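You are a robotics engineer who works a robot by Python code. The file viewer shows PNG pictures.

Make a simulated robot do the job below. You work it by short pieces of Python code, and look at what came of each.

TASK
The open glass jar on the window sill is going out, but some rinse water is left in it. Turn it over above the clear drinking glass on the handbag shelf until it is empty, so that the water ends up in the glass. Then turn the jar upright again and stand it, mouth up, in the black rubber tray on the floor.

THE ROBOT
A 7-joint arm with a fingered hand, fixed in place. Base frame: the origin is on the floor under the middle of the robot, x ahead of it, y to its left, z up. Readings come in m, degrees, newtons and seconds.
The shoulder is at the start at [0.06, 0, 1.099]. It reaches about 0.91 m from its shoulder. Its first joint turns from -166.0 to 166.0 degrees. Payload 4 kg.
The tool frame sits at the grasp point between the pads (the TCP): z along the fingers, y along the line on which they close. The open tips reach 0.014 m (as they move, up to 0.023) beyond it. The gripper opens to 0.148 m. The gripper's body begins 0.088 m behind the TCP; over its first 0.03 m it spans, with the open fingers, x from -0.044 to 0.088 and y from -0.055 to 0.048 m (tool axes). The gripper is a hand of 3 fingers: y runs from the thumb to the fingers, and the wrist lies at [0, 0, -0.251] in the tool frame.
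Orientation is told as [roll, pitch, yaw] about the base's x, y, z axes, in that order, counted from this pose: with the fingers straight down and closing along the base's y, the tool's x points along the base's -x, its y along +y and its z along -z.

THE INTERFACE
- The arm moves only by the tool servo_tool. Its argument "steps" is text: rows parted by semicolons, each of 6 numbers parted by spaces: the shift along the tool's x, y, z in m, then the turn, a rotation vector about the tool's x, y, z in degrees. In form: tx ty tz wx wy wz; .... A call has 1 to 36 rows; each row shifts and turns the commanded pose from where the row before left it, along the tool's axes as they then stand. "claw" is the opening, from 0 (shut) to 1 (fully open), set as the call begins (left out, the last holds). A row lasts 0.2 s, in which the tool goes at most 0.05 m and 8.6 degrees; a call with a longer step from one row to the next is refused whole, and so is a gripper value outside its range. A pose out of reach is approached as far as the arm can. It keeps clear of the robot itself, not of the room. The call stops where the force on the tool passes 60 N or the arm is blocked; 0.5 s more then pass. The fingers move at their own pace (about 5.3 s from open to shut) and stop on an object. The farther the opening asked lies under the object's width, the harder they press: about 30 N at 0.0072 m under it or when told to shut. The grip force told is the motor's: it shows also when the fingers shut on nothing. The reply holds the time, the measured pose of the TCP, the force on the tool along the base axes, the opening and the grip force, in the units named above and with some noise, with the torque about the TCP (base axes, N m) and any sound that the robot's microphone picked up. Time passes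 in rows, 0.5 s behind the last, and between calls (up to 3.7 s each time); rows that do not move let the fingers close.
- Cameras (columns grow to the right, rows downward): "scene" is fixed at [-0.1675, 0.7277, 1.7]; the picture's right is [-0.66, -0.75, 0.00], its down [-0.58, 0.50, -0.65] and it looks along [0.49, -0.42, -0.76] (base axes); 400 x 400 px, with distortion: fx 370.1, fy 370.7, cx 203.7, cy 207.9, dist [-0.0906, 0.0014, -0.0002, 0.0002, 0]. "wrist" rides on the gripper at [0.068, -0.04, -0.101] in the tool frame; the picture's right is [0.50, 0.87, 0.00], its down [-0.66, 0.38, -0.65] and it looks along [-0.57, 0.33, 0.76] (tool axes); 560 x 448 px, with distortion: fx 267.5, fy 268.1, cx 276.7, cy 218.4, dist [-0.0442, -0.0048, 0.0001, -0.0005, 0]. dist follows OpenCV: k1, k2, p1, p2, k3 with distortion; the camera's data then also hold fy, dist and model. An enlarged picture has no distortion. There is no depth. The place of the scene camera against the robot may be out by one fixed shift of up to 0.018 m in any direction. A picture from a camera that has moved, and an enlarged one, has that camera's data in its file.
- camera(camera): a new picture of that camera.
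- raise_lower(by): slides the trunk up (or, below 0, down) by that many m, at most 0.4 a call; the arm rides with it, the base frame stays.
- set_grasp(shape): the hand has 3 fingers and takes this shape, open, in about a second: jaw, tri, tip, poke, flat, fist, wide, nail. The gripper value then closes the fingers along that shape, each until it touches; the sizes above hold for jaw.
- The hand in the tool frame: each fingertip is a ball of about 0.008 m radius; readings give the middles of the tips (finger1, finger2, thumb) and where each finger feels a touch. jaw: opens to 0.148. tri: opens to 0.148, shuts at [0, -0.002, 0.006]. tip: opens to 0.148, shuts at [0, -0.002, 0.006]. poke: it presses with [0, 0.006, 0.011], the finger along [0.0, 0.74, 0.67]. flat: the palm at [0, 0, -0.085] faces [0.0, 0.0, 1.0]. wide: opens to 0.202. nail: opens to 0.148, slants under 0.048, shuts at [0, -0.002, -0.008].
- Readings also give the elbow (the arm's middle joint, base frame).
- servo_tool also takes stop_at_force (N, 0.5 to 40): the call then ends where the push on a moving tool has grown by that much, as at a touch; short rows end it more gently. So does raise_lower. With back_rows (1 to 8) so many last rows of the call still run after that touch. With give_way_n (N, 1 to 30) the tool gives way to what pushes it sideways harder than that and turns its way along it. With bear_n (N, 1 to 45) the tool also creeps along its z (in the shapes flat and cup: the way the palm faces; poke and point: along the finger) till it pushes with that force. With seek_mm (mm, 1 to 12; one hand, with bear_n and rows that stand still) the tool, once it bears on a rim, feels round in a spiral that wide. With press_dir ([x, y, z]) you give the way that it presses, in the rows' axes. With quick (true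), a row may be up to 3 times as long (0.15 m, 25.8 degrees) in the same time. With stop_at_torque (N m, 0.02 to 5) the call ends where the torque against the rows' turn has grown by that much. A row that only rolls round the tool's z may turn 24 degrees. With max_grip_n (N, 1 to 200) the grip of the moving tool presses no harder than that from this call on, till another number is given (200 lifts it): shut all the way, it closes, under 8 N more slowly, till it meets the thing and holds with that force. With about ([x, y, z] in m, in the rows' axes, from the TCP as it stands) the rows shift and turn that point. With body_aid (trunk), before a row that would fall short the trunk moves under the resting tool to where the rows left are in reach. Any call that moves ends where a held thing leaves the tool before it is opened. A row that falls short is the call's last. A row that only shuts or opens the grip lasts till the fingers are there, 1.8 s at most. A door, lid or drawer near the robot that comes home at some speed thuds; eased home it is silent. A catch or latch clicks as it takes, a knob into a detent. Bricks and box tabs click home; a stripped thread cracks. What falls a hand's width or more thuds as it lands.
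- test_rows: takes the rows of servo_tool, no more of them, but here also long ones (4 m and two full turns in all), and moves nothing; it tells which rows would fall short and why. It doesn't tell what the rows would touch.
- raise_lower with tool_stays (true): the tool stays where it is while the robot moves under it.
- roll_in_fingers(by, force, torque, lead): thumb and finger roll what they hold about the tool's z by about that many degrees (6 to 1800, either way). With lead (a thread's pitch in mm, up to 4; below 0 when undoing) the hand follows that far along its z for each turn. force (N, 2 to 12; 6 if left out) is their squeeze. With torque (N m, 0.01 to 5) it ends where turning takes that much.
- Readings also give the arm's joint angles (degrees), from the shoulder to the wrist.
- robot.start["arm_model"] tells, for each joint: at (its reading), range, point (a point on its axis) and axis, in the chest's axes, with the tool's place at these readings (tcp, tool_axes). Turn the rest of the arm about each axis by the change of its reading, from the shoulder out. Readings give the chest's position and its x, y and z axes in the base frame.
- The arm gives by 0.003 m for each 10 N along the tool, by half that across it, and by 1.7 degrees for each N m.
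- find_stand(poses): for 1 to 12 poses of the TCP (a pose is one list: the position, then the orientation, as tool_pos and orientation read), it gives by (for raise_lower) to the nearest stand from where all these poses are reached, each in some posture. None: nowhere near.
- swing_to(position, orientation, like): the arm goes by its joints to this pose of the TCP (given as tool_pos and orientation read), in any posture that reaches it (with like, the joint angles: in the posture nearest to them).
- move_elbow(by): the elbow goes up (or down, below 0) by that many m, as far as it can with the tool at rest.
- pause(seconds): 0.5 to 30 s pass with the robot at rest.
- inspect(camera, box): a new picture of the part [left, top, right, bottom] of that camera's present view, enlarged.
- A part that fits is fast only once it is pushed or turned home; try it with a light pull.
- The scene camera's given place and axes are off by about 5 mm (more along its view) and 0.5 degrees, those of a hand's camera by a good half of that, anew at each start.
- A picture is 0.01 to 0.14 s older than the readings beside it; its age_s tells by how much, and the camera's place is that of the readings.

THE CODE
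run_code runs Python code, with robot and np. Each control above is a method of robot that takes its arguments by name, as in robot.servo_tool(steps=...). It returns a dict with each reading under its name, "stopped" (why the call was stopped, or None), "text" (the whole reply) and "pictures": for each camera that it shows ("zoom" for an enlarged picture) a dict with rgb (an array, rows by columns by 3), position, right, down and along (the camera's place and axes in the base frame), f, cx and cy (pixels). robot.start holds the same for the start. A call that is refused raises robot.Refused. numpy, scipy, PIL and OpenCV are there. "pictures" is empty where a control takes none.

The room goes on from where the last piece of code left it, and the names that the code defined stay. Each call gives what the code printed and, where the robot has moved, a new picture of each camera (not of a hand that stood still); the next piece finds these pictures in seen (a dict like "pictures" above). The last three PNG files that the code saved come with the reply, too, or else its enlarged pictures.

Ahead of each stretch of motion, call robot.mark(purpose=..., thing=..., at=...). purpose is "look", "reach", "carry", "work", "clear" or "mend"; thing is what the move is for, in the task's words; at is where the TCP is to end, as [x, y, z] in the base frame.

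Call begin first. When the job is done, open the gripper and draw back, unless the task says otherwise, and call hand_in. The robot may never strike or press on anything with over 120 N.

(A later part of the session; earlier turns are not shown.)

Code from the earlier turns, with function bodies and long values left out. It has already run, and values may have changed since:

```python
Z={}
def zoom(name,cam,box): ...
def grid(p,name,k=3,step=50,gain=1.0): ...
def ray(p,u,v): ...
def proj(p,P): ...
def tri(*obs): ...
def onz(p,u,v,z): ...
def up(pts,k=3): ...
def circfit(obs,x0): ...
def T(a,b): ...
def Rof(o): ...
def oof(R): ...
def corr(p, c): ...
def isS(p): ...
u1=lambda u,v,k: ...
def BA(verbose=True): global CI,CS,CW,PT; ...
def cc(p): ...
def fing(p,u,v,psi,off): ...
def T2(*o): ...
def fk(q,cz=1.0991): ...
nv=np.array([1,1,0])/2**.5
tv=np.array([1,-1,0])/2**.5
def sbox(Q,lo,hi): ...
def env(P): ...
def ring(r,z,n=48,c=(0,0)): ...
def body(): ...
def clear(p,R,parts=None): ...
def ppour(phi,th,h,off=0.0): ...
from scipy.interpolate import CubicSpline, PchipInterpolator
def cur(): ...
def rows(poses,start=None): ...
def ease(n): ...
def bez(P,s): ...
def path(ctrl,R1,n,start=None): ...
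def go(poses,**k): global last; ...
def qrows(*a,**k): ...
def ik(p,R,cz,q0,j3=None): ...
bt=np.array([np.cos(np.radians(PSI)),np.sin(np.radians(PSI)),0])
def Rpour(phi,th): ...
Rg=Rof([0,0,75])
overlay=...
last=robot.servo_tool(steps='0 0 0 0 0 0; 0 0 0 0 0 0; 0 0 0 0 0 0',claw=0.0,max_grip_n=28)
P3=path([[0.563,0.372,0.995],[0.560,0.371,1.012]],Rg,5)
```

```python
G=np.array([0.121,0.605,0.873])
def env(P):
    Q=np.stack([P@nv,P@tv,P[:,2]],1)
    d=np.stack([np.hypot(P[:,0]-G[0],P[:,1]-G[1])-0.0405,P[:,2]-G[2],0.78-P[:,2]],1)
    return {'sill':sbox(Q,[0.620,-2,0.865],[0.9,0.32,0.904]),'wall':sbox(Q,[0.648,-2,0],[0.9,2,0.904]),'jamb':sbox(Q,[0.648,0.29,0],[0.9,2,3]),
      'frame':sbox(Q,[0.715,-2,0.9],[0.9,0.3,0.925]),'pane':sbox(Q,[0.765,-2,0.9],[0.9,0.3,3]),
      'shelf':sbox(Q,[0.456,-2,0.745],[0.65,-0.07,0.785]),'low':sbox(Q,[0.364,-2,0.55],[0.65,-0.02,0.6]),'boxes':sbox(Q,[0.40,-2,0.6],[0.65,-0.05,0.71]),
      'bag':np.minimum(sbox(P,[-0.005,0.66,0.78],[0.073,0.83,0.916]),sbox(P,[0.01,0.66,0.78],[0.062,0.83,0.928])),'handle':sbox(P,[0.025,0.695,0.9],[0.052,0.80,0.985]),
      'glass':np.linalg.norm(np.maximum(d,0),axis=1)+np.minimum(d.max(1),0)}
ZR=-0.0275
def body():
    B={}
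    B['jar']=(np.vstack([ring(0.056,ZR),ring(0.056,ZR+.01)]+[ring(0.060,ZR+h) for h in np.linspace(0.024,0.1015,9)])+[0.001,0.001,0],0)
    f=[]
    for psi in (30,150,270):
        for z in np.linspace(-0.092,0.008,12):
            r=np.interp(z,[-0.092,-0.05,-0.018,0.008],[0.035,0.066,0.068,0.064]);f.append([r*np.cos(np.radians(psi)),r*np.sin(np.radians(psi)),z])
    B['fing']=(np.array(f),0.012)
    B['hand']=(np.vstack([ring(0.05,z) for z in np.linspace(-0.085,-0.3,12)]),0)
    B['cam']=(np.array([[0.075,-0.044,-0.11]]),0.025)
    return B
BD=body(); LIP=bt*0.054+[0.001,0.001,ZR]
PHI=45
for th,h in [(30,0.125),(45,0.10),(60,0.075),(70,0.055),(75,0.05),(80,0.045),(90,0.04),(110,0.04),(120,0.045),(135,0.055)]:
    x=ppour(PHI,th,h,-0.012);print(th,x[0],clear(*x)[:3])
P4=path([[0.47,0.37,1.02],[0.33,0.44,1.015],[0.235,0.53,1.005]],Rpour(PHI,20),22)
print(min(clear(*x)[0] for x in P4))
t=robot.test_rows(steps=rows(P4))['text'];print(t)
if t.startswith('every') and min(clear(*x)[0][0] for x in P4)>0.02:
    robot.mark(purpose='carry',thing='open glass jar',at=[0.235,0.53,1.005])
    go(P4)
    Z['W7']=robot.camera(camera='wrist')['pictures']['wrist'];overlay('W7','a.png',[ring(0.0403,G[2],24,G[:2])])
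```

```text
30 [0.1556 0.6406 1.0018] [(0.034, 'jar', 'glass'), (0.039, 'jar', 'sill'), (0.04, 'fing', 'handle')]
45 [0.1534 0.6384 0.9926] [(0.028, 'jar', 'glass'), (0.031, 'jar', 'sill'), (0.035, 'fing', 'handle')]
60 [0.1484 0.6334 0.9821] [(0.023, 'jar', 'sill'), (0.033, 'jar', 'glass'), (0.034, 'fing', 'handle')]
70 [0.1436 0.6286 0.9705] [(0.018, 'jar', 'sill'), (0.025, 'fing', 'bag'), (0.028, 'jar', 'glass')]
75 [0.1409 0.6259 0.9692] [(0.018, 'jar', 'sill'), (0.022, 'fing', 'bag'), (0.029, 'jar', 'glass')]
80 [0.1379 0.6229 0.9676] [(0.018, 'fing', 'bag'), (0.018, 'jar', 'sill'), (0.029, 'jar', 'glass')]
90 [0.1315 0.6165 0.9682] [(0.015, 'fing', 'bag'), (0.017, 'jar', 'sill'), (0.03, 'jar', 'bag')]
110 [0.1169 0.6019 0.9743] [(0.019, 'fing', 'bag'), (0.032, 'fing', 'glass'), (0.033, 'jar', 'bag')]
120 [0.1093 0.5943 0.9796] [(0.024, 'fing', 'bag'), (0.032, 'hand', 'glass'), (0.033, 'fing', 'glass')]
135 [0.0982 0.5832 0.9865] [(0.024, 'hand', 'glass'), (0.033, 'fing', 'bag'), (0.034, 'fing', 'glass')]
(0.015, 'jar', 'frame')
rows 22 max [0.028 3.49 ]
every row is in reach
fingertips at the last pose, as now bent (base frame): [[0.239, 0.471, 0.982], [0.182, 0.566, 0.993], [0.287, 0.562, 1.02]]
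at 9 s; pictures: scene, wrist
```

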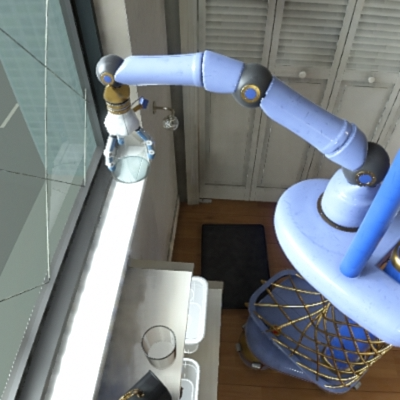

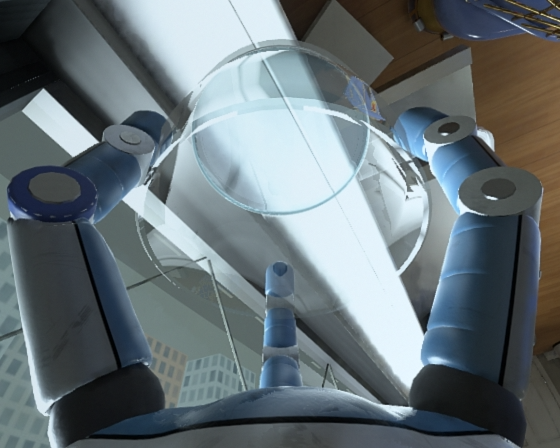

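```python
print([clear(*x)[0] for x in P4[::3]])
if min(clear(*x)[0][0] for x in P4[5:])>0.02:
    robot.mark(purpose='carry',thing='open glass jar',at=[0.235,0.53,1.005])
    go(P4)
    Z['W7']=robot.camera(camera='wrist')['pictures']['wrist'];overlay('W7','a.png',[ring(0.0403,G[2],24,G[:2])])
```

```text
[(0.015, 'jar', 'frame'), (0.021, 'jar', 'frame'), (0.037, 'jar', 'sill'), (0.04, 'jar', 'sill'), (0.044, 'jar', 'sill'), (0.047, 'jar', 'sill'), (0.048, 'jar', 'sill'), (0.048, 'jar', 'sill')]
rows 22 max [0.028 3.49 ]
time_s: 14.3
tool_pos: [0.2342, 0.5316, 1.006]
orientation: [-19.1, -5.2, 120.7]
contact_force: [-0.4, -0.2, -4.1]
torque: [-0.04, 0.03, 0.01]
grip_width: 0.1142
grip_force: 27.8
shape: jaw
fingertips: [[0.0569, 0.0315, 0.0083], [-0.0542, 0.0321, 0.0073], [-0.0008, -0.0623, 0.0059]]
touch: [[0.0511, 0.0303, 0.0073], [-0.0508, 0.0292, 0.0072], [-0.0006, -0.0578, 0.0033]]
joint angles: [-64.0, 28.9, 16.7, 93.6, -26.7, 44.4, -115.4]
elbow: [0.134, 0.1793, 1.3782]
joints allow a turn about the tool's z of: [290.0, -70.0]
trunk travel left (down, up): [-0.534, 0.056]
chest position: [0.0, 0.0002, 1.0992]
chest axes: [[1.0, 0.0, -0.0001], [0.0, 1.0, -0.0004], [0.0001, 0.0004, 1.0]] 
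stopped None
at 14 s; pictures: scene, wrist, a.png
```

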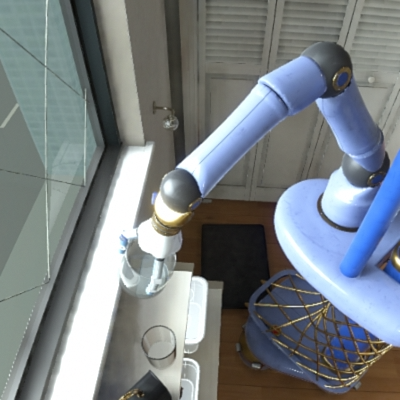

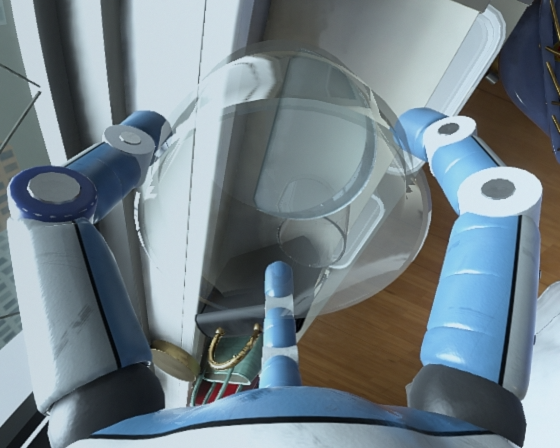

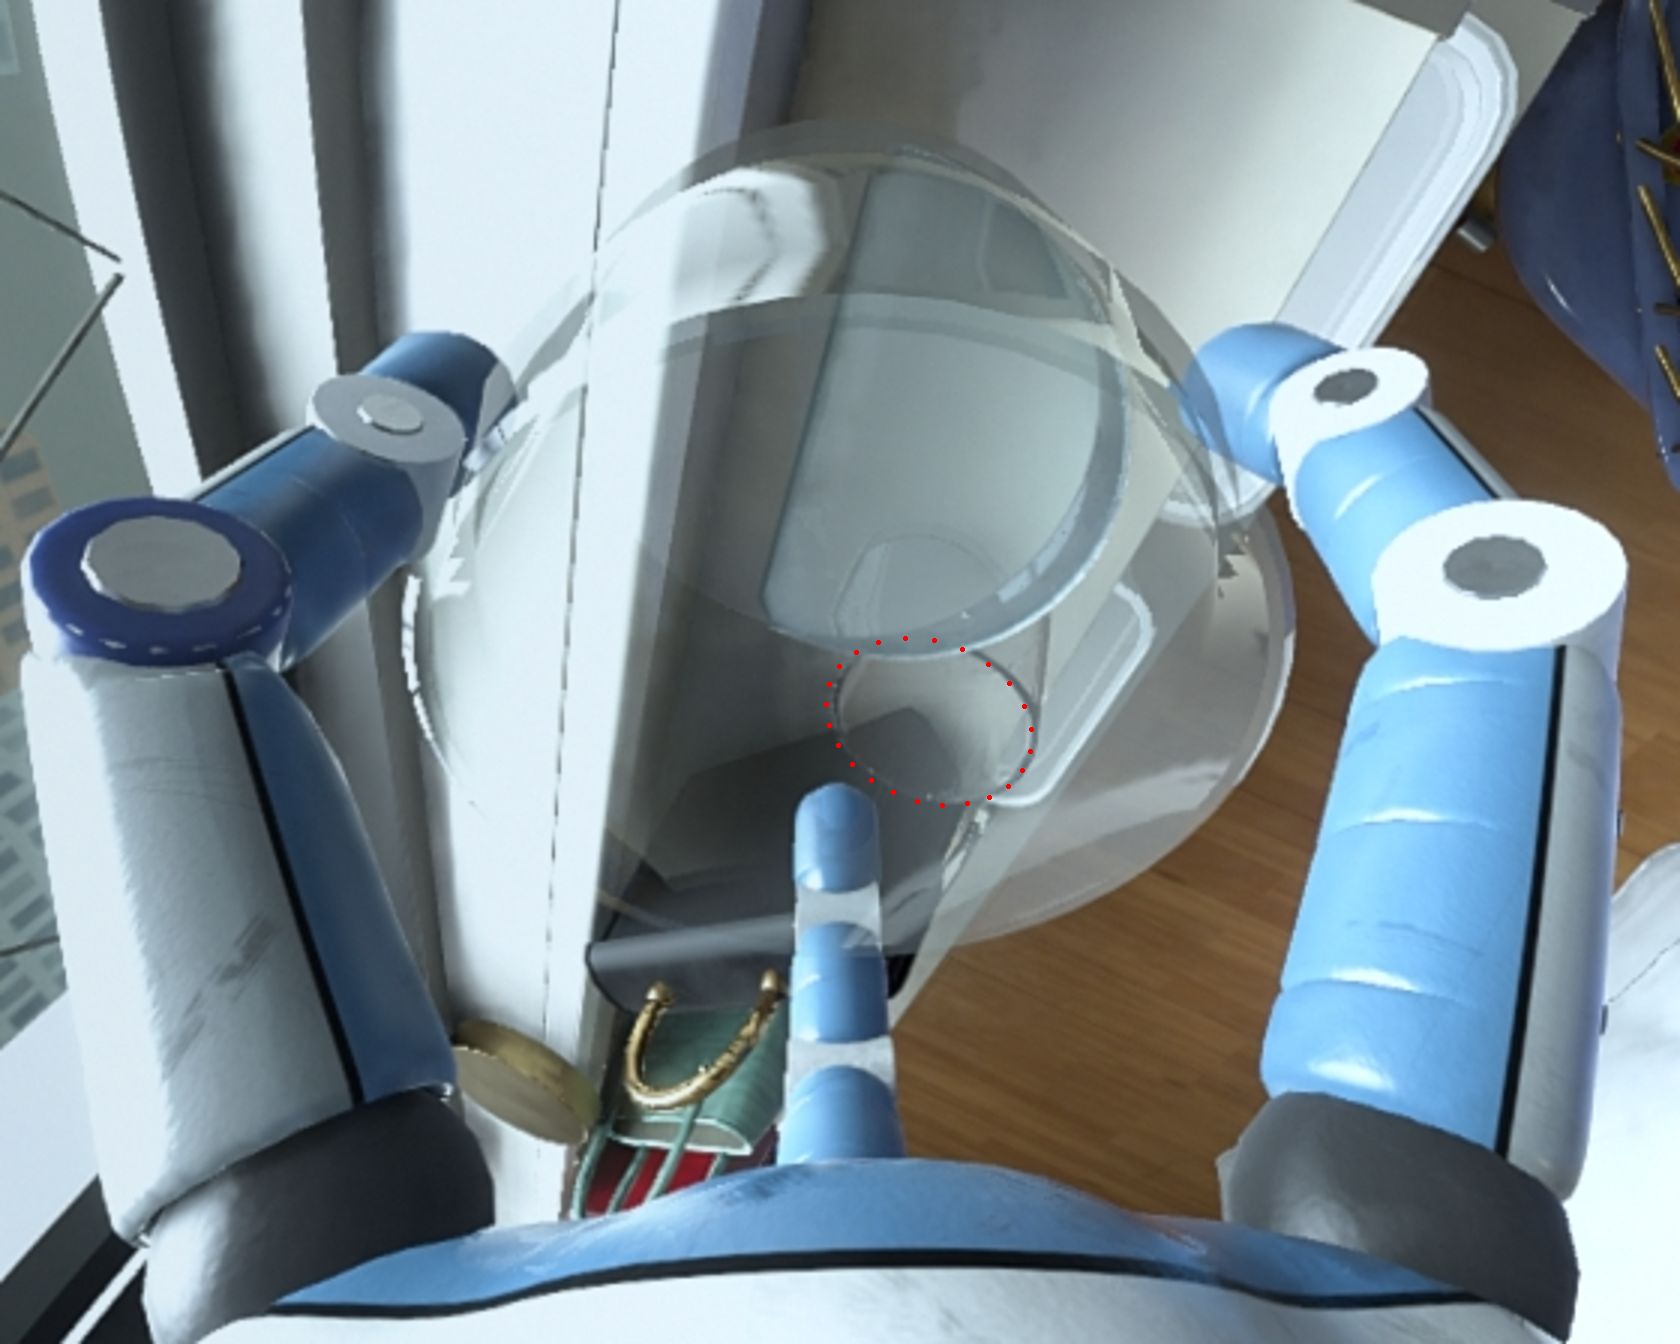

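```python
zoom('wg7','wrist',[255,165,375,285]);overlay('wg7','a.png',[ring(0.0403,G[2],24,G[:2])],2)
o,d=ray(cc(Z['W7']),*u1(665,1105,3));print('handle top',o+d*(0.037-o[0])/d[0])
print('handle base',T2(('sb',535,880,3),('wb',785,520,2),('W7',770,980,3)))
print('seam',[onz(cc(Z['W7']),*u1(u,v,3),0.9036)@nv for u,v in [(616,0),(572,600),(548,950)]],'edge',[onz(cc(Z['W7']),*u1(u,v,3),0.9)@nv for u,v in [(725,0),(640,600),(597,900)]])
gx,gy,gz=np.meshgrid(np.arange(-0.0575,0.058,0.0005),np.arange(-0.0575,0.058,0.001),np.arange(0.0005,0.097,0.001),indexing='ij')
ins=np.hypot(gx,gy)<np.interp(gz,[0,0.073,0.087,0.097],[0.057,0.0575,0.0535,0.0535]);gx=gx[ins];gz=gz[ins]
for th in (65,70,74,77,80,83,86,89,92,95,100,105,110):
    c,s_=np.cos(np.radians(th)),np.sin(np.radians(th)); print(th,round(((gz*c-gx*s_)<(0.097*c-0.0535*s_)).sum()*0.5e-3,1),end='; ')
PP=[ppour(PHI,th,h,-0.012) for th,h in [(45,0.10),(60,0.075),(75,0.05),(90,0.04),(110,0.04),(120,0.045),(135,0.055)]]
print(robot.test_rows(steps=qrows(PP))['text'])
print(robot.find_stand(poses=[list(map(float,p))+list(map(float,oof(R))) for p,R in PP])['text'])
```

```text
wg7 (445, 560, 3) {'position': array([0.2779, 0.4667, 1.1071]), 'right': array([-0.463 , -0.8235, -0.3279]), 'down': array([-0.8012,  0.2306,  0.5522]), 'along': array([-0.3791,  0.5183, -0.7665]), 'f': 986.5, 'cx': 137.0, 'cy': 198.0, 'age_s': 0.089}
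handle top [0.037  0.737  0.9805]
handle base (array([0.0419, 0.7048, 0.9255]), [0.0010367085740470218, 0.0011717693150605241, 0.0012569284970597803])
seam [np.float64(0.6490115285272702), np.float64(0.648851852165552), np.float64(0.6518538574060492)] edge [np.float64(0.6239807128287354), np.float64(0.624181754287338), np.float64(0.6269330200408697)]
65 181.6; 70 134.4; 74 101.1; 77 78.7; 80 58.2; 83 40.1; 86 24.4; 89 11.6; 92 2.8; 95 0.4; 100 0.0; 105 0.0; 110 0.0; would fall short: row 7 (row 7: the arm would meet the robot's body; short by 0.009 m and 8.0 degrees; the last pose is in reach with the trunk moved by -0.05 m; with body_aid the robot looks for a place from which the rows are in reach)
fingertips at the last pose, as now bent (base frame): [[0.158, 0.577, 0.959], [0.067, 0.638, 0.978], [0.083, 0.545, 1.031]]
by: -0.1
at 14 s; pictures: scene, wrist, wg7.png, a.png
```

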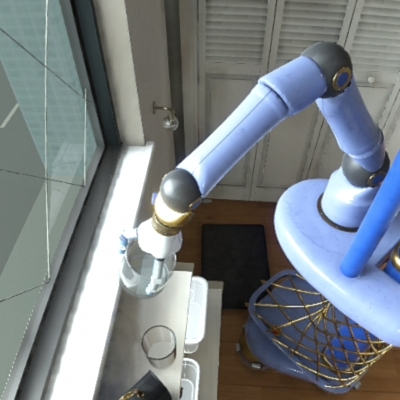

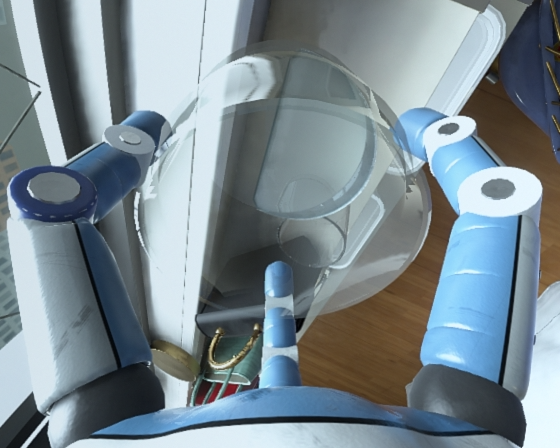

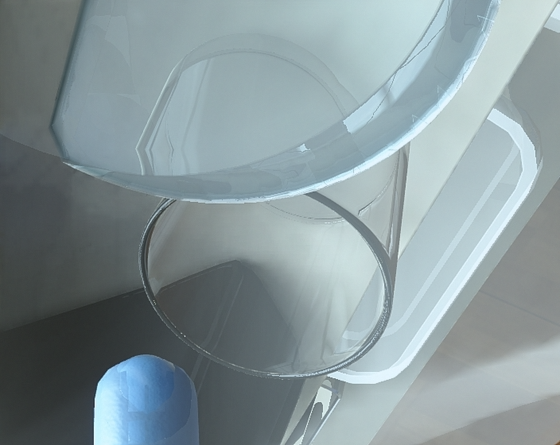

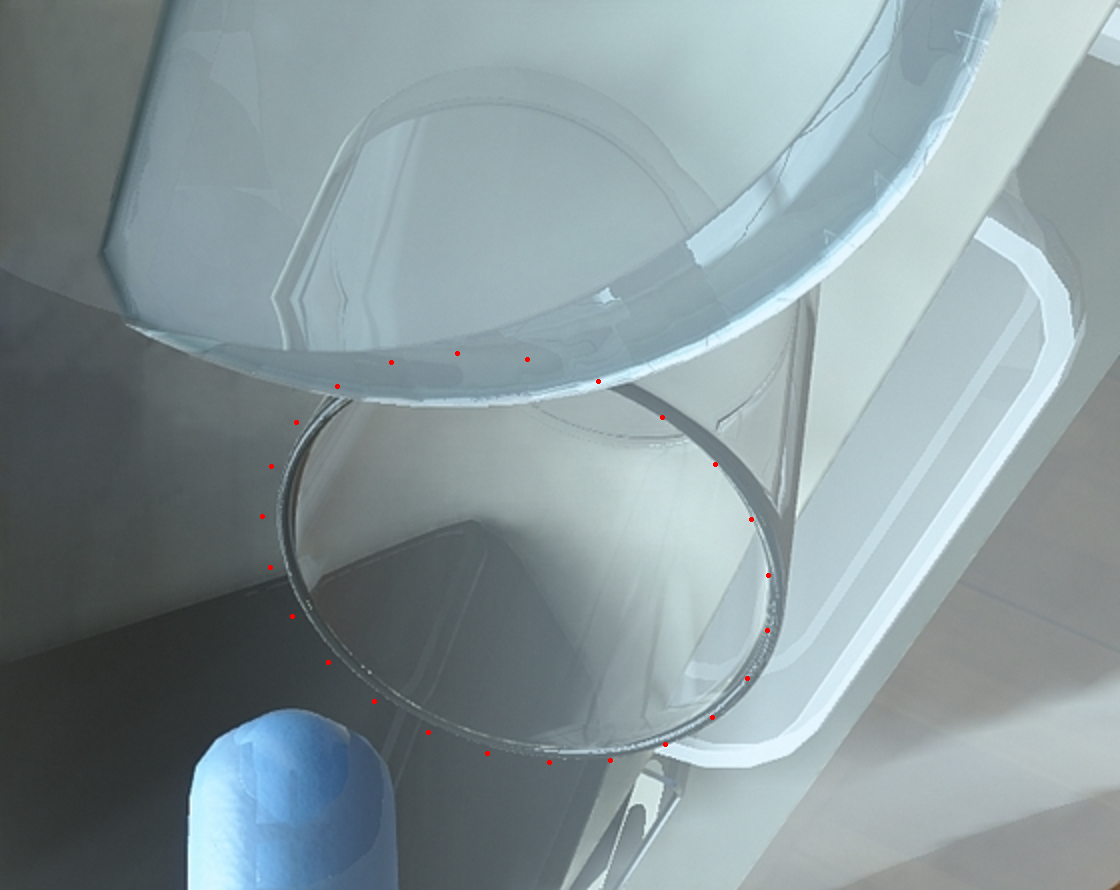

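```python
G=np.array([0.120,0.6035,0.873])
robot.mark(purpose='carry',thing='open glass jar',at=[0.146,0.63,0.976])
last=robot.raise_lower(by=-0.18,tool_stays=True);print(last['text'],last['stopped'])
PP=[ppour(PHI,th,h,-0.012) for th,h in [(45,0.10),(60,0.075),(75,0.05),(90,0.04),(110,0.04),(120,0.045),(135,0.055)]]
print(robot.test_rows(steps=qrows(PP))['text'])
```

```text
time_s: 17.3
tool_pos: [0.2341, 0.5327, 1.0057]
orientation: [-19.1, -5.3, 120.7]
contact_force: [0.0, 0.6, -5.1]
torque: [-0.01, 0.01, 0.0]
grip_width: 0.1144
grip_force: 27.8
shape: jaw
fingertips: [[0.0569, 0.0315, 0.0083], [-0.0542, 0.0321, 0.0073], [-0.0008, -0.0623, 0.0059]]
touch: [[0.0523, 0.0317, 0.0076], [-0.0509, 0.0298, 0.0065], [0.0001, -0.0584, 0.0035]]
joint angles: [-63.2, 23.0, 19.5, 70.5, -19.6, 71.8, -126.1]
elbow: [0.1222, 0.1508, 1.2186]
trunk travel left (down, up): [-0.354, 0.236]
chest position: [-0.0001, 0.0013, 0.9215]
chest axes: [[1.0, 0.0, -0.0001], [0.0, 1.0, -0.0004], [0.0001, 0.0004, 1.0]] None
every row is in reach
fingertips at the last pose, as now bent (base frame): [[0.156, 0.575, 0.959], [0.065, 0.636, 0.978], [0.081, 0.542, 1.032]]
at 17 s; pictures: scene, wrist
```

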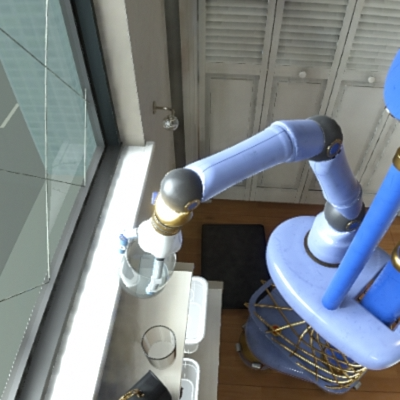

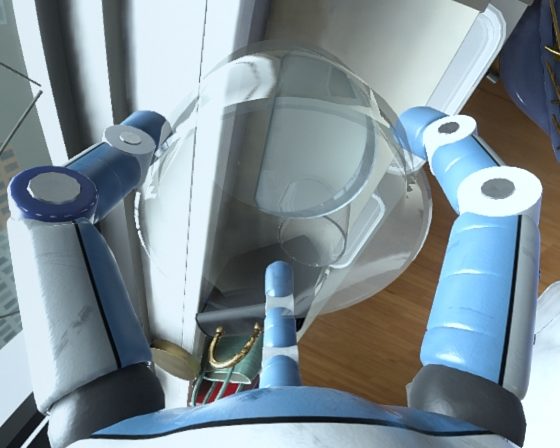

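```python
pe,Re=ppour(PHI,64,0.066,-0.012)
P5=path([[0.18,0.585,1.008],pe+[0.002,-0.002,0.018],pe],Re,20)
print([clear(*x)[0] for x in P5[1::3]])
t=robot.test_rows(steps=rows(P5))['text'];print(t)
if t.startswith('every') and min(clear(*x)[0][0] for x in P5)>0.016:
    robot.mark(purpose='carry',thing='open glass jar',at=[float(x) for x in pe.round(3)])
    go(P5)
    p,R=cur();L=p+R@LIP;print('lip',L,L-G)
    Z['W8']=robot.camera(camera='wrist')['pictures']['wrist'];overlay('W8','a.png',[ring(0.0403,G[2],24,G[:2]),(ring(0.056,ZR)+[.001,.001,0])@R.T+p,np.array([[L[0],L[1],z] for z in np.linspace(L[2],G[2],8)])])
    zoom('s8','scene',[95,270,225,400]);grid(Z['s8'],'b.png',3)
```

```text
[(0.049, 'jar', 'sill'), (0.052, 'jar', 'glass'), (0.038, 'jar', 'glass'), (0.029, 'jar', 'glass'), (0.03, 'jar', 'glass'), (0.025, 'jar', 'sill'), (0.022, 'jar', 'sill')]
rows 20 max [0.013 3.458]
every row is in reach
fingertips at the last pose, as now bent (base frame): [[0.169, 0.588, 0.932], [0.101, 0.672, 0.957], [0.179, 0.64, 1.027]]
rows 20 max [0.013 3.458]
time_s: 21.5
tool_pos: [0.145, 0.631, 0.9764]
orientation: [-63.2, -13.0, 128.4]
contact_force: [0.4, 0.4, -4.0]
torque: [-0.11, 0.06, -0.01]
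grip_width: 0.1145
grip_force: 27.6
shape: jaw
fingertips: [[0.0561, 0.0329, 0.0082], [-0.0533, 0.0325, 0.007], [-0.0001, -0.0624, 0.0067]]
touch: [[0.0517, 0.0318, 0.0071], [-0.0513, 0.0297, 0.0079], [-0.0003, -0.057, 0.0043]]
joint angles: [-95.3, 25.2, 5.0, 93.9, -81.8, 49.3, -58.3]
elbow: [0.0423, 0.1756, 1.2095]
joints allow a turn about the tool's z of: [230.0, -110.0]
trunk travel left (down, up): [-0.354, 0.236]
chest position: [-0.0002, 0.0014, 0.9216]
chest axes: [[1.0, 0.0, 0.0], [0.0, 1.0, -0.0005], [0.0, 0.0005, 1.0]] 
stopped None
lip [0.1111 0.5956 0.9389] [-0.0089 -0.0079  0.0659]
s8 (400, 400, 3) {'position': array([-0.1675,  0.7277,  1.7   ]), 'right': array([-0.6571, -0.7538,  0.    ]), 'down': array([-0.5754,  0.5016, -0.646 ]), 'along': array([ 0.487 , -0.4245, -0.7633]), 'f': 1084.4, 'cx': 333.0, 'cy': -182.3, 'age_s': 0.097}
at 23 s; pictures: scene, wrist, a.png, s8.png, b.png
```

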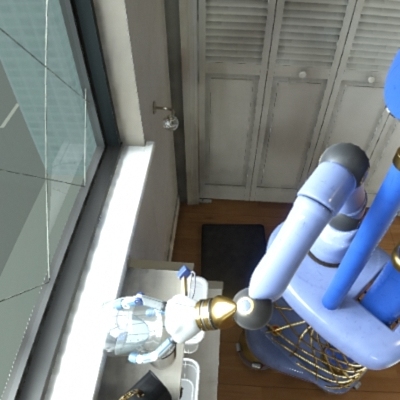

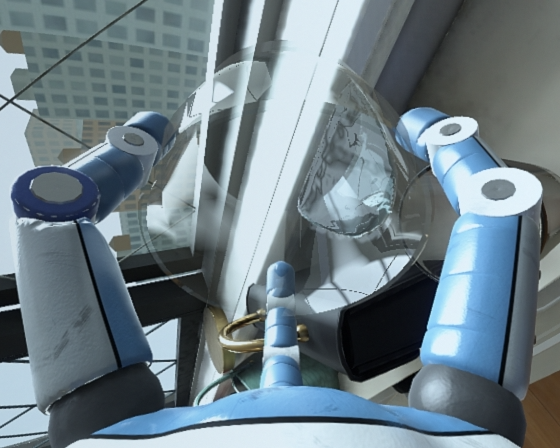

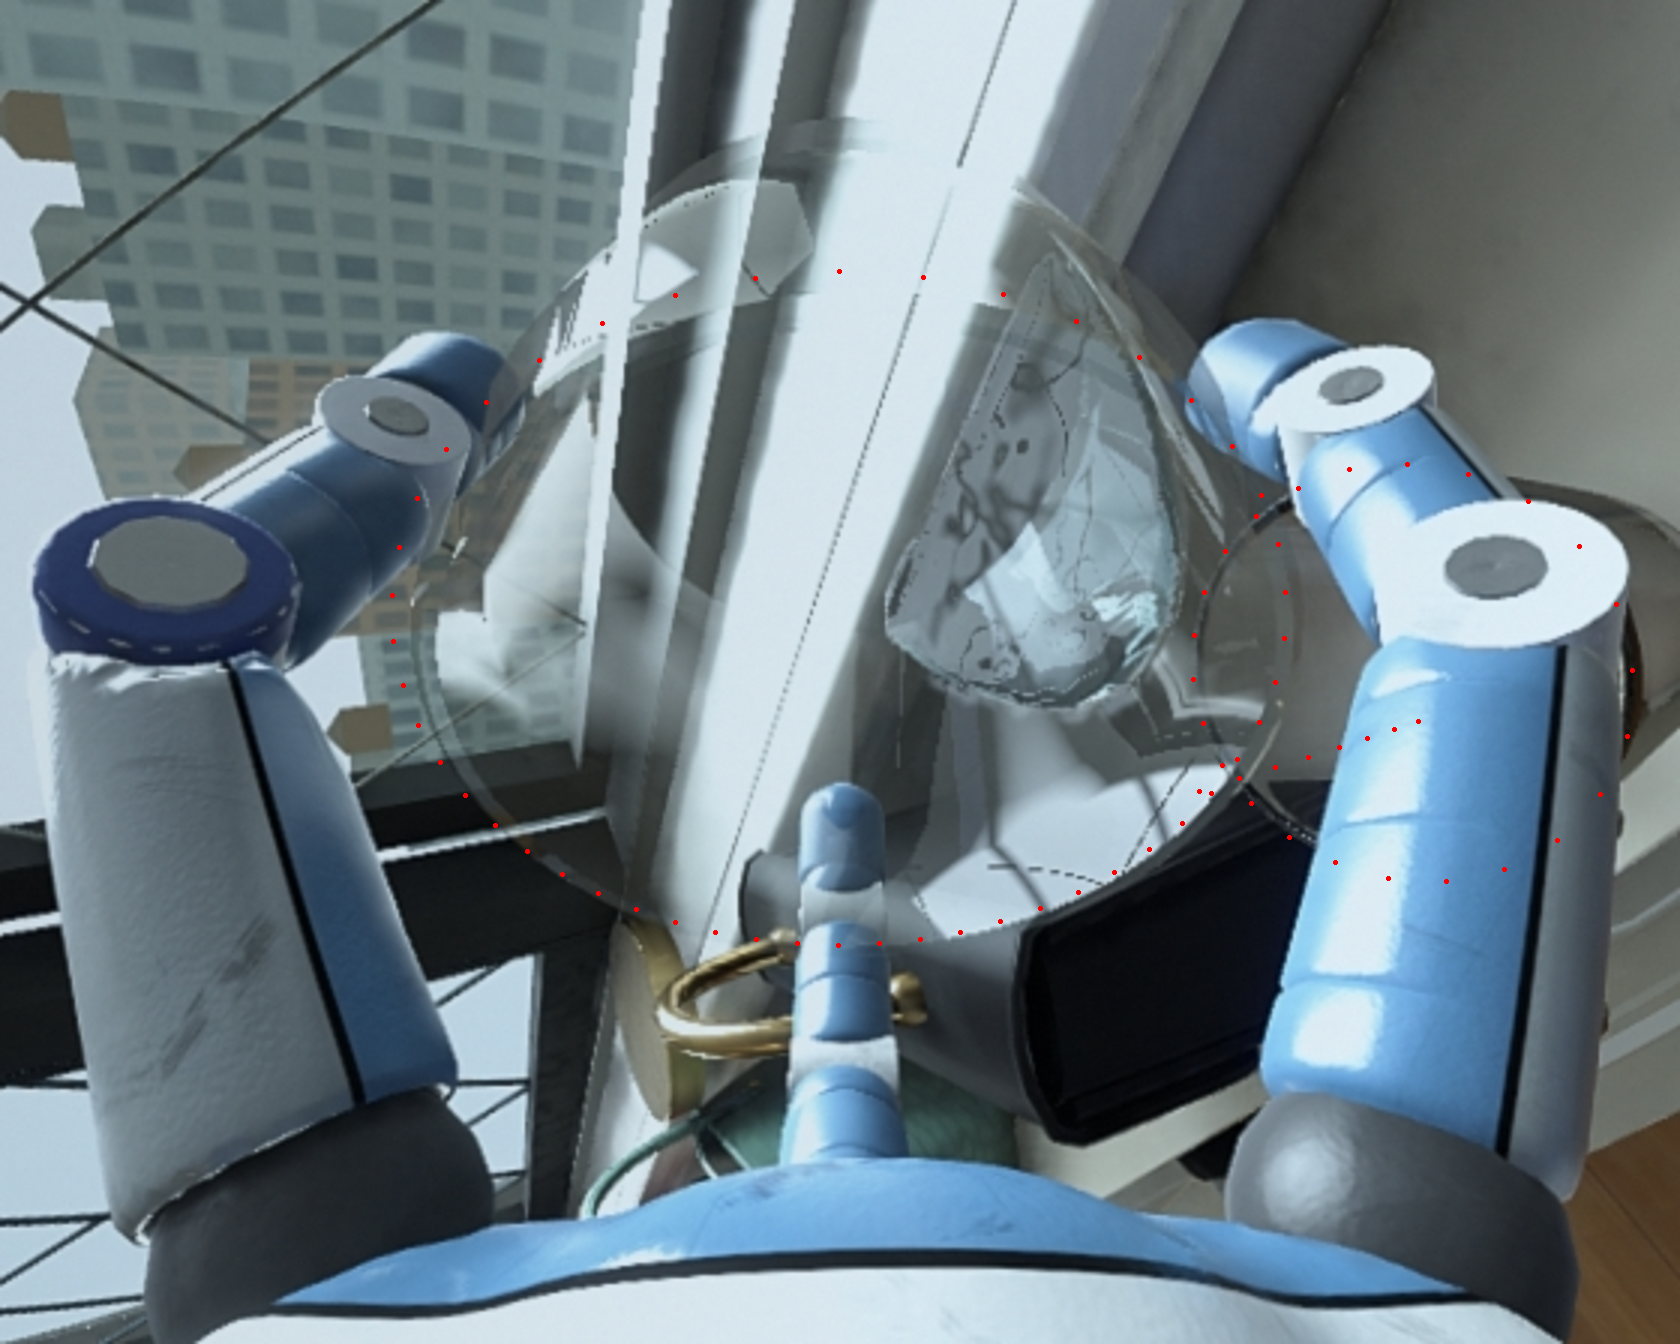

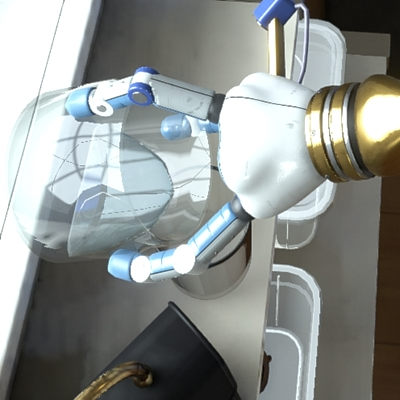

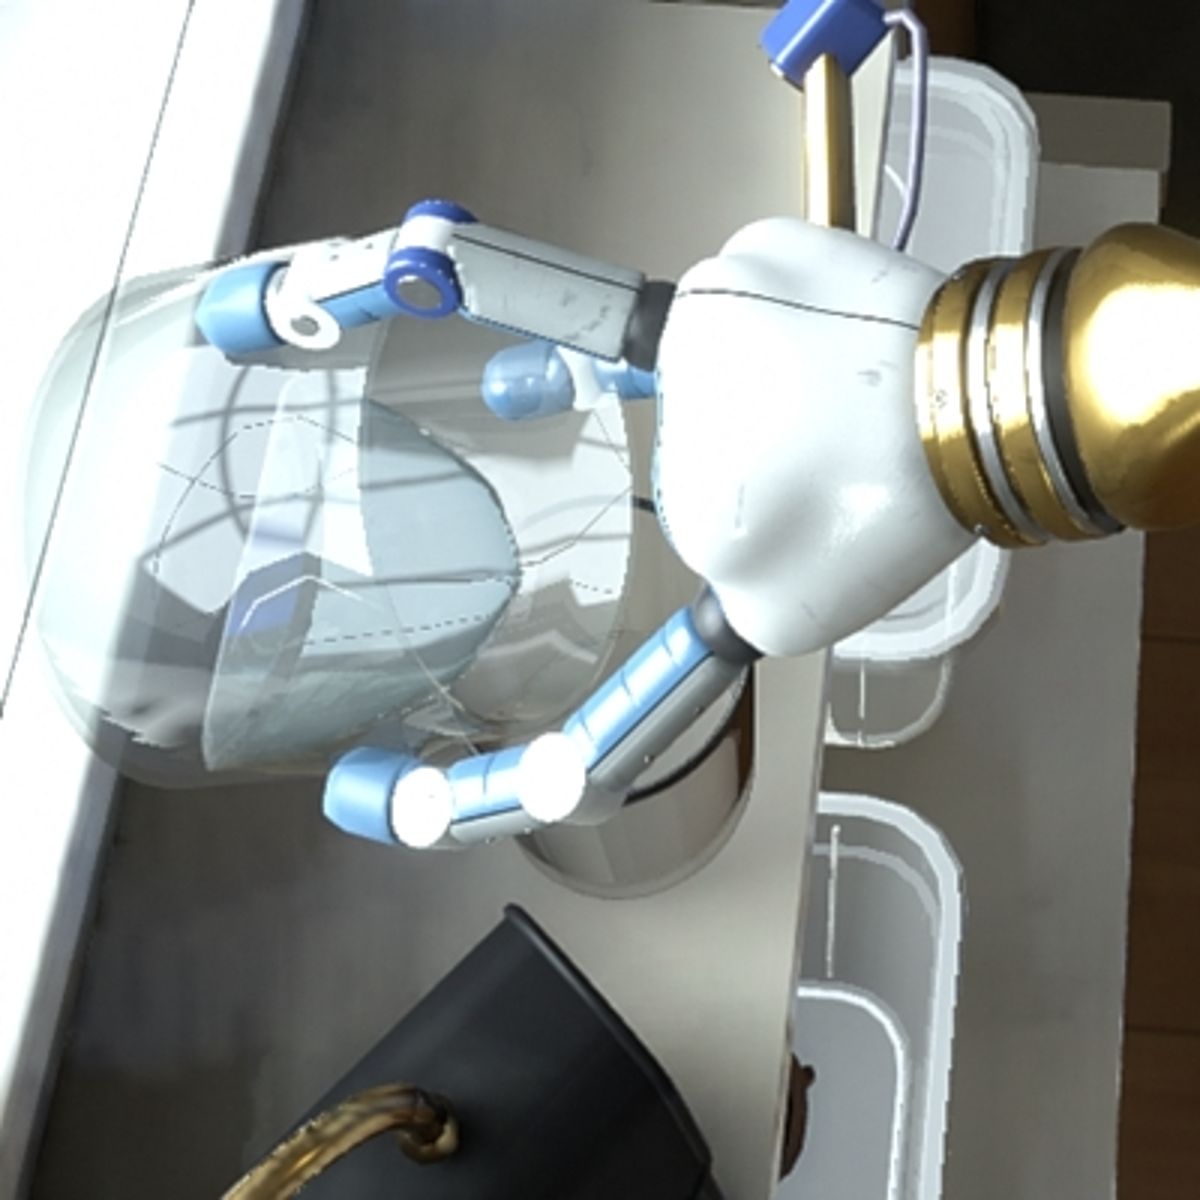

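```python
BD['jar']=(BD['jar'][0]+[0,0.002,-0.0005],0);LIP=bt*0.054+[0.001,0.003,ZR-0.0005]
TH=[64,70,74,80,85,90,95,100,110,120,135]
Hh=PchipInterpolator(TH,[0.065,0.072,0.072,0.0645,0.0565,0.048,0.043,0.042,0.043,0.047,0.056])
Of=PchipInterpolator(TH,[-0.012,0.0,0.007,0.011,0.011,0.011,0.011,0.010,0.006,0.001,-0.006])
def pp(th): return ppour(PHI,th,float(Hh(th)),float(Of(th)))
for th in (64,67,70,72,74,77,80,83,86,90,93,96,100,105,110,120,128,135): print(th,clear(*pp(th))[:3])
A=[pp(t) for t in [64.5,65.5,67,68.7,70.4,72,73.2,74]]
B=[pp(t) for t in np.concatenate([np.linspace(74.8,98,30),[99,100,101.2,102.5,103.8,105]])]
C=[pp(t) for t in 105+30*ease(12)]
print(robot.test_rows(steps=rows(A+B[::2]+C[1::2]))['text'])
```

```text
64 [(0.022, 'jar', 'sill'), (0.03, 'jar', 'glass'), (0.035, 'fing', 'bag')]
67 [(0.019, 'jar', 'sill'), (0.035, 'fing', 'handle'), (0.04, 'jar', 'glass')]
70 [(0.014, 'jar', 'sill'), (0.035, 'fing', 'handle'), (0.041, 'jar', 'wall')]
72 [(0.011, 'jar', 'sill'), (0.036, 'fing', 'handle'), (0.037, 'jar', 'wall')]
74 [(0.009, 'jar', 'sill'), (0.034, 'jar', 'wall'), (0.036, 'fing', 'handle')]
77 [(0.01, 'jar', 'sill'), (0.031, 'jar', 'wall'), (0.036, 'fing', 'handle')]
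80 [(0.01, 'jar', 'sill'), (0.028, 'jar', 'wall'), (0.036, 'fing', 'handle')]
83 [(0.011, 'jar', 'sill'), (0.027, 'jar', 'wall'), (0.036, 'fing', 'handle')]
86 [(0.011, 'jar', 'sill'), (0.027, 'jar', 'wall'), (0.032, 'fing', 'bag')]
90 [(0.011, 'jar', 'sill'), (0.025, 'fing', 'bag'), (0.026, 'jar', 'wall')]
93 [(0.013, 'jar', 'sill'), (0.021, 'fing', 'bag'), (0.027, 'jar', 'wall')]
96 [(0.016, 'jar', 'sill'), (0.019, 'fing', 'bag'), (0.029, 'jar', 'wall')]
100 [(0.018, 'fing', 'bag'), (0.022, 'jar', 'sill'), (0.034, 'jar', 'bag')]
105 [(0.018, 'fing', 'bag'), (0.031, 'jar', 'sill'), (0.034, 'jar', 'bag')]
110 [(0.018, 'fing', 'bag'), (0.032, 'hand', 'glass'), (0.035, 'fing', 'glass')]
120 [(0.023, 'fing', 'bag'), (0.027, 'hand', 'glass'), (0.034, 'fing', 'glass')]
128 [(0.025, 'hand', 'glass'), (0.029, 'fing', 'bag'), (0.034, 'fing', 'glass')]
135 [(0.023, 'hand', 'glass'), (0.033, 'fing', 'bag'), (0.034, 'fing', 'glass')]
rows 32 max [0.013 7.5  ]
every row is in reach
fingertips at the last pose, as now bent (base frame): [[0.161, 0.578, 0.962], [0.07, 0.639, 0.982], [0.087, 0.546, 1.035]]
at 24 s; pictures: scene, wrist
```

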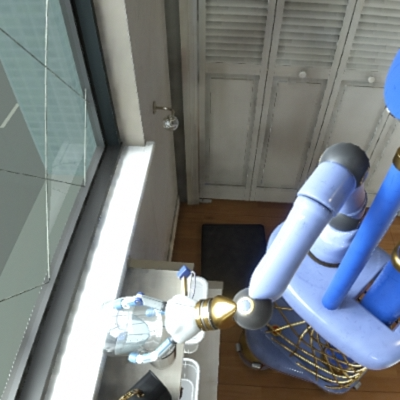

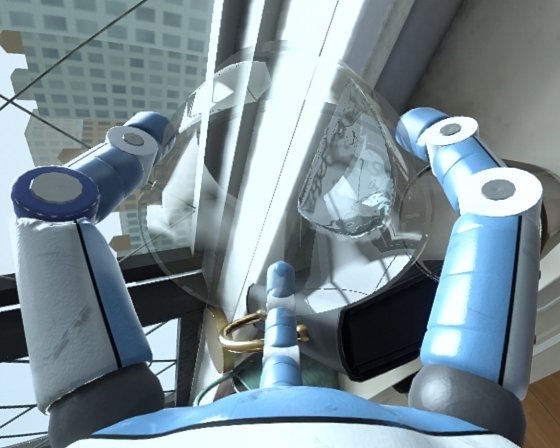

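```python
def state():
    p,R=cur();L=p+R@LIP;d=L-G
    print('tilt',np.degrees(np.arccos(-R[2,2])).round(1),'lip off n,t,h',round(d@nv,4),round(d@tv,4),round(d[2],4),clear(p,R)[:2]);return p,R,L
robot.mark(purpose='work',thing='open glass jar',at=[float(x) for x in pp(135)[0].round(3)])
go(A);p,R,L=state()
Z['W9']=robot.camera(camera='wrist')['pictures']['wrist']
RR=[ring(0.0403,G[2],24,G[:2]),np.array([[L[0],L[1],z] for z in np.linspace(L[2],G[2],8)])]
overlay('W9','a.png',RR,2)
zoom('s9','scene',[85,280,205,400]);overlay('s9','b.png',RR,3)
```

```text
rows 8 max [0.004 1.7  ]
time_s: 25.8
tool_pos: [0.1545, 0.6369, 0.9922]
orientation: [-73.5, -14.6, 130.9]
contact_force: [1.2, 0.0, -3.3]
torque: [-0.1, 0.09, 0.02]
grip_width: 0.1141
grip_force: 28.2
shape: jaw
fingertips: [[0.0563, 0.034, 0.0076], [-0.0551, 0.0331, 0.0073], [0.0004, -0.0615, 0.0074]]
touch: [[0.0523, 0.0317, 0.0069], [-0.0504, 0.0308, 0.0071], [0.0001, -0.0564, 0.0034]]
joint angles: [-97.7, 26.0, 1.7, 97.4, -96.6, 51.8, -44.4]
elbow: [0.0356, 0.1798, 1.2104]
joints allow a turn about the tool's z of: [210.0, -120.0]
trunk travel left (down, up): [-0.354, 0.236]
chest position: [-0.0002, 0.0014, 0.9216]
chest axes: [[1.0, 0.0, 0.0], [0.0, 1.0, -0.0005], [0.0, 0.0005, 1.0]] 
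stopped None
tilt 74.0 lip off n,t,h 0.0054 0.0009 0.0719 [(0.01, 'jar', 'sill'), (0.036, 'jar', 'wall')]
s9 (400, 400, 3) {'position': array([-0.1675,  0.7277,  1.7   ]), 'right': array([-0.6571, -0.7538,  0.    ]), 'down': array([-0.5754,  0.5016, -0.646 ]), 'along': array([ 0.487 , -0.4245, -0.7633]), 'f': 1167.7, 'cx': 392.1, 'cy': -228.1, 'age_s': 0.117}
at 26 s; pictures: scene, wrist, a.png, s9.png, b.png
```

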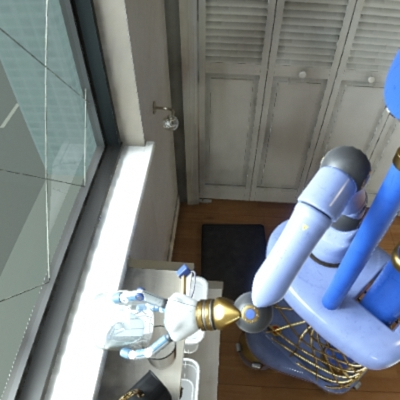

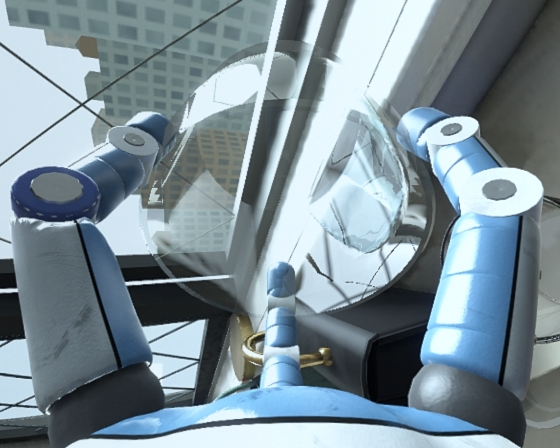

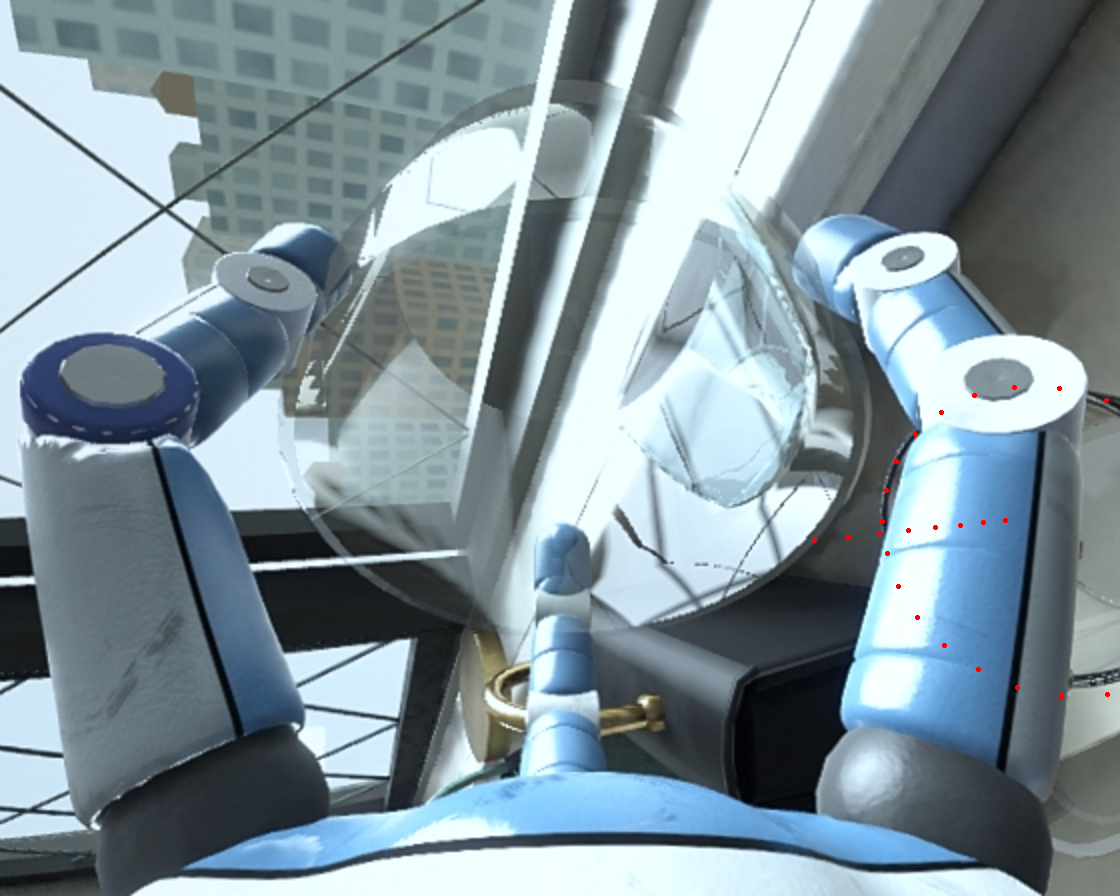

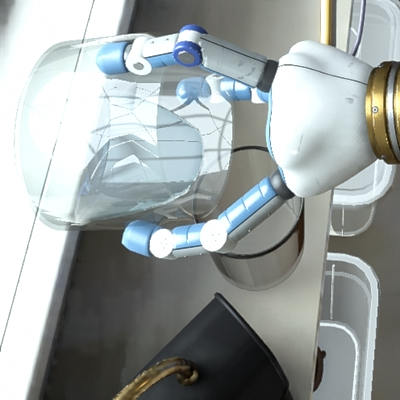

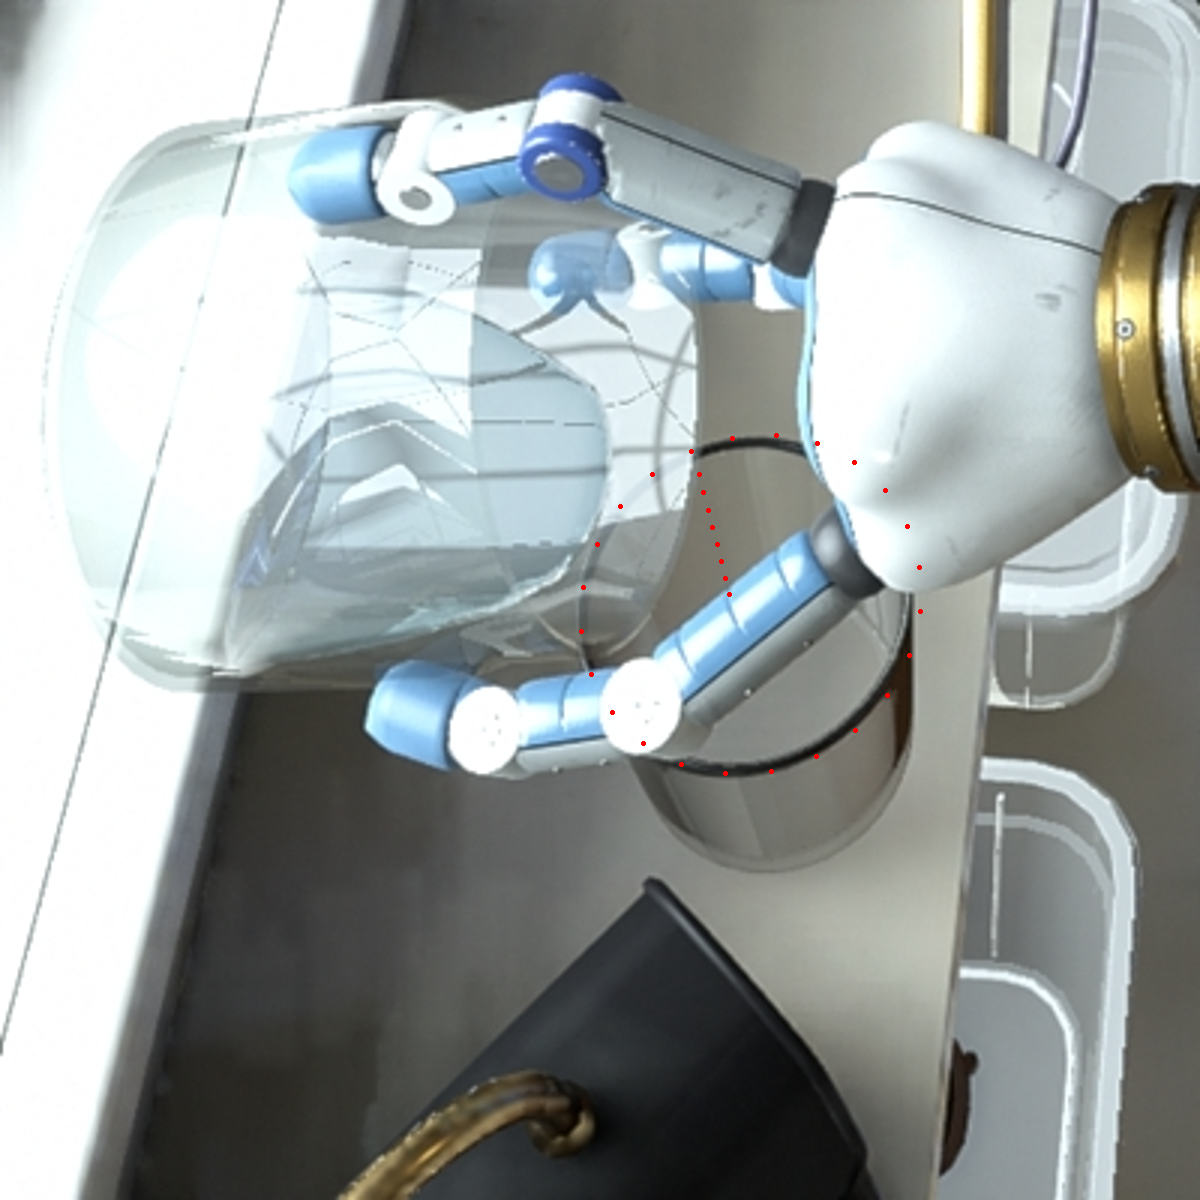

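```python
go(B);p,R,L=state()
Z['W10']=robot.camera(camera='wrist')['pictures']['wrist'];grid(Z['W10'],'a.png',2)
zoom('s10','scene',[85,280,205,400]);grid(Z['s10'],'b.png',3)
```

```text
rows 36 max [0.002 1.3  ]
time_s: 33.8
tool_pos: [0.1348, 0.617, 0.9762]
orientation: [-105.5, -14.6, 139.3]
contact_force: [-0.4, -0.6, -3.3]
torque: [-0.1, 0.09, -0.02]
grip_width: 0.1143
grip_force: 28.3
shape: jaw
fingertips: [[0.0557, 0.0348, 0.0071], [-0.0551, 0.0331, 0.0073], [-0.0003, -0.0595, 0.0065]]
touch: [[0.0514, 0.0332, 0.0077], [-0.0514, 0.0311, 0.0067], [0.0001, -0.0553, 0.0046]]
joint angles: [-105.8, 39.8, -4.8, 105.9, -124.1, 83.1, -11.8]
elbow: [-0.0002, 0.2329, 1.1585]
joints allow a turn about the tool's z of: [220.0, 0.0]
trunk travel left (down, up): [-0.354, 0.236]
chest position: [-0.0002, 0.0014, 0.9216]
chest axes: [[1.0, 0.0, 0.0], [0.0, 1.0, -0.0005], [0.0, 0.0005, 1.0]] 
stopped None
tilt 105.0 lip off n,t,h 0.0077 0.001 0.0407 [(0.018, 'fing', 'bag'), (0.03, 'jar', 'sill')]
s10 (400, 400, 3) {'position': array([-0.1675,  0.7277,  1.7   ]), 'right': array([-0.6571, -0.7538,  0.    ]), 'down': array([-0.5754,  0.5016, -0.646 ]), 'along': array([ 0.487 , -0.4245, -0.7633]), 'f': 1167.7, 'cx': 392.1, 'cy': -228.1, 'age_s': 0.101}
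at 35 s; pictures: scene, wrist, a.png, s10.png, b.png
```

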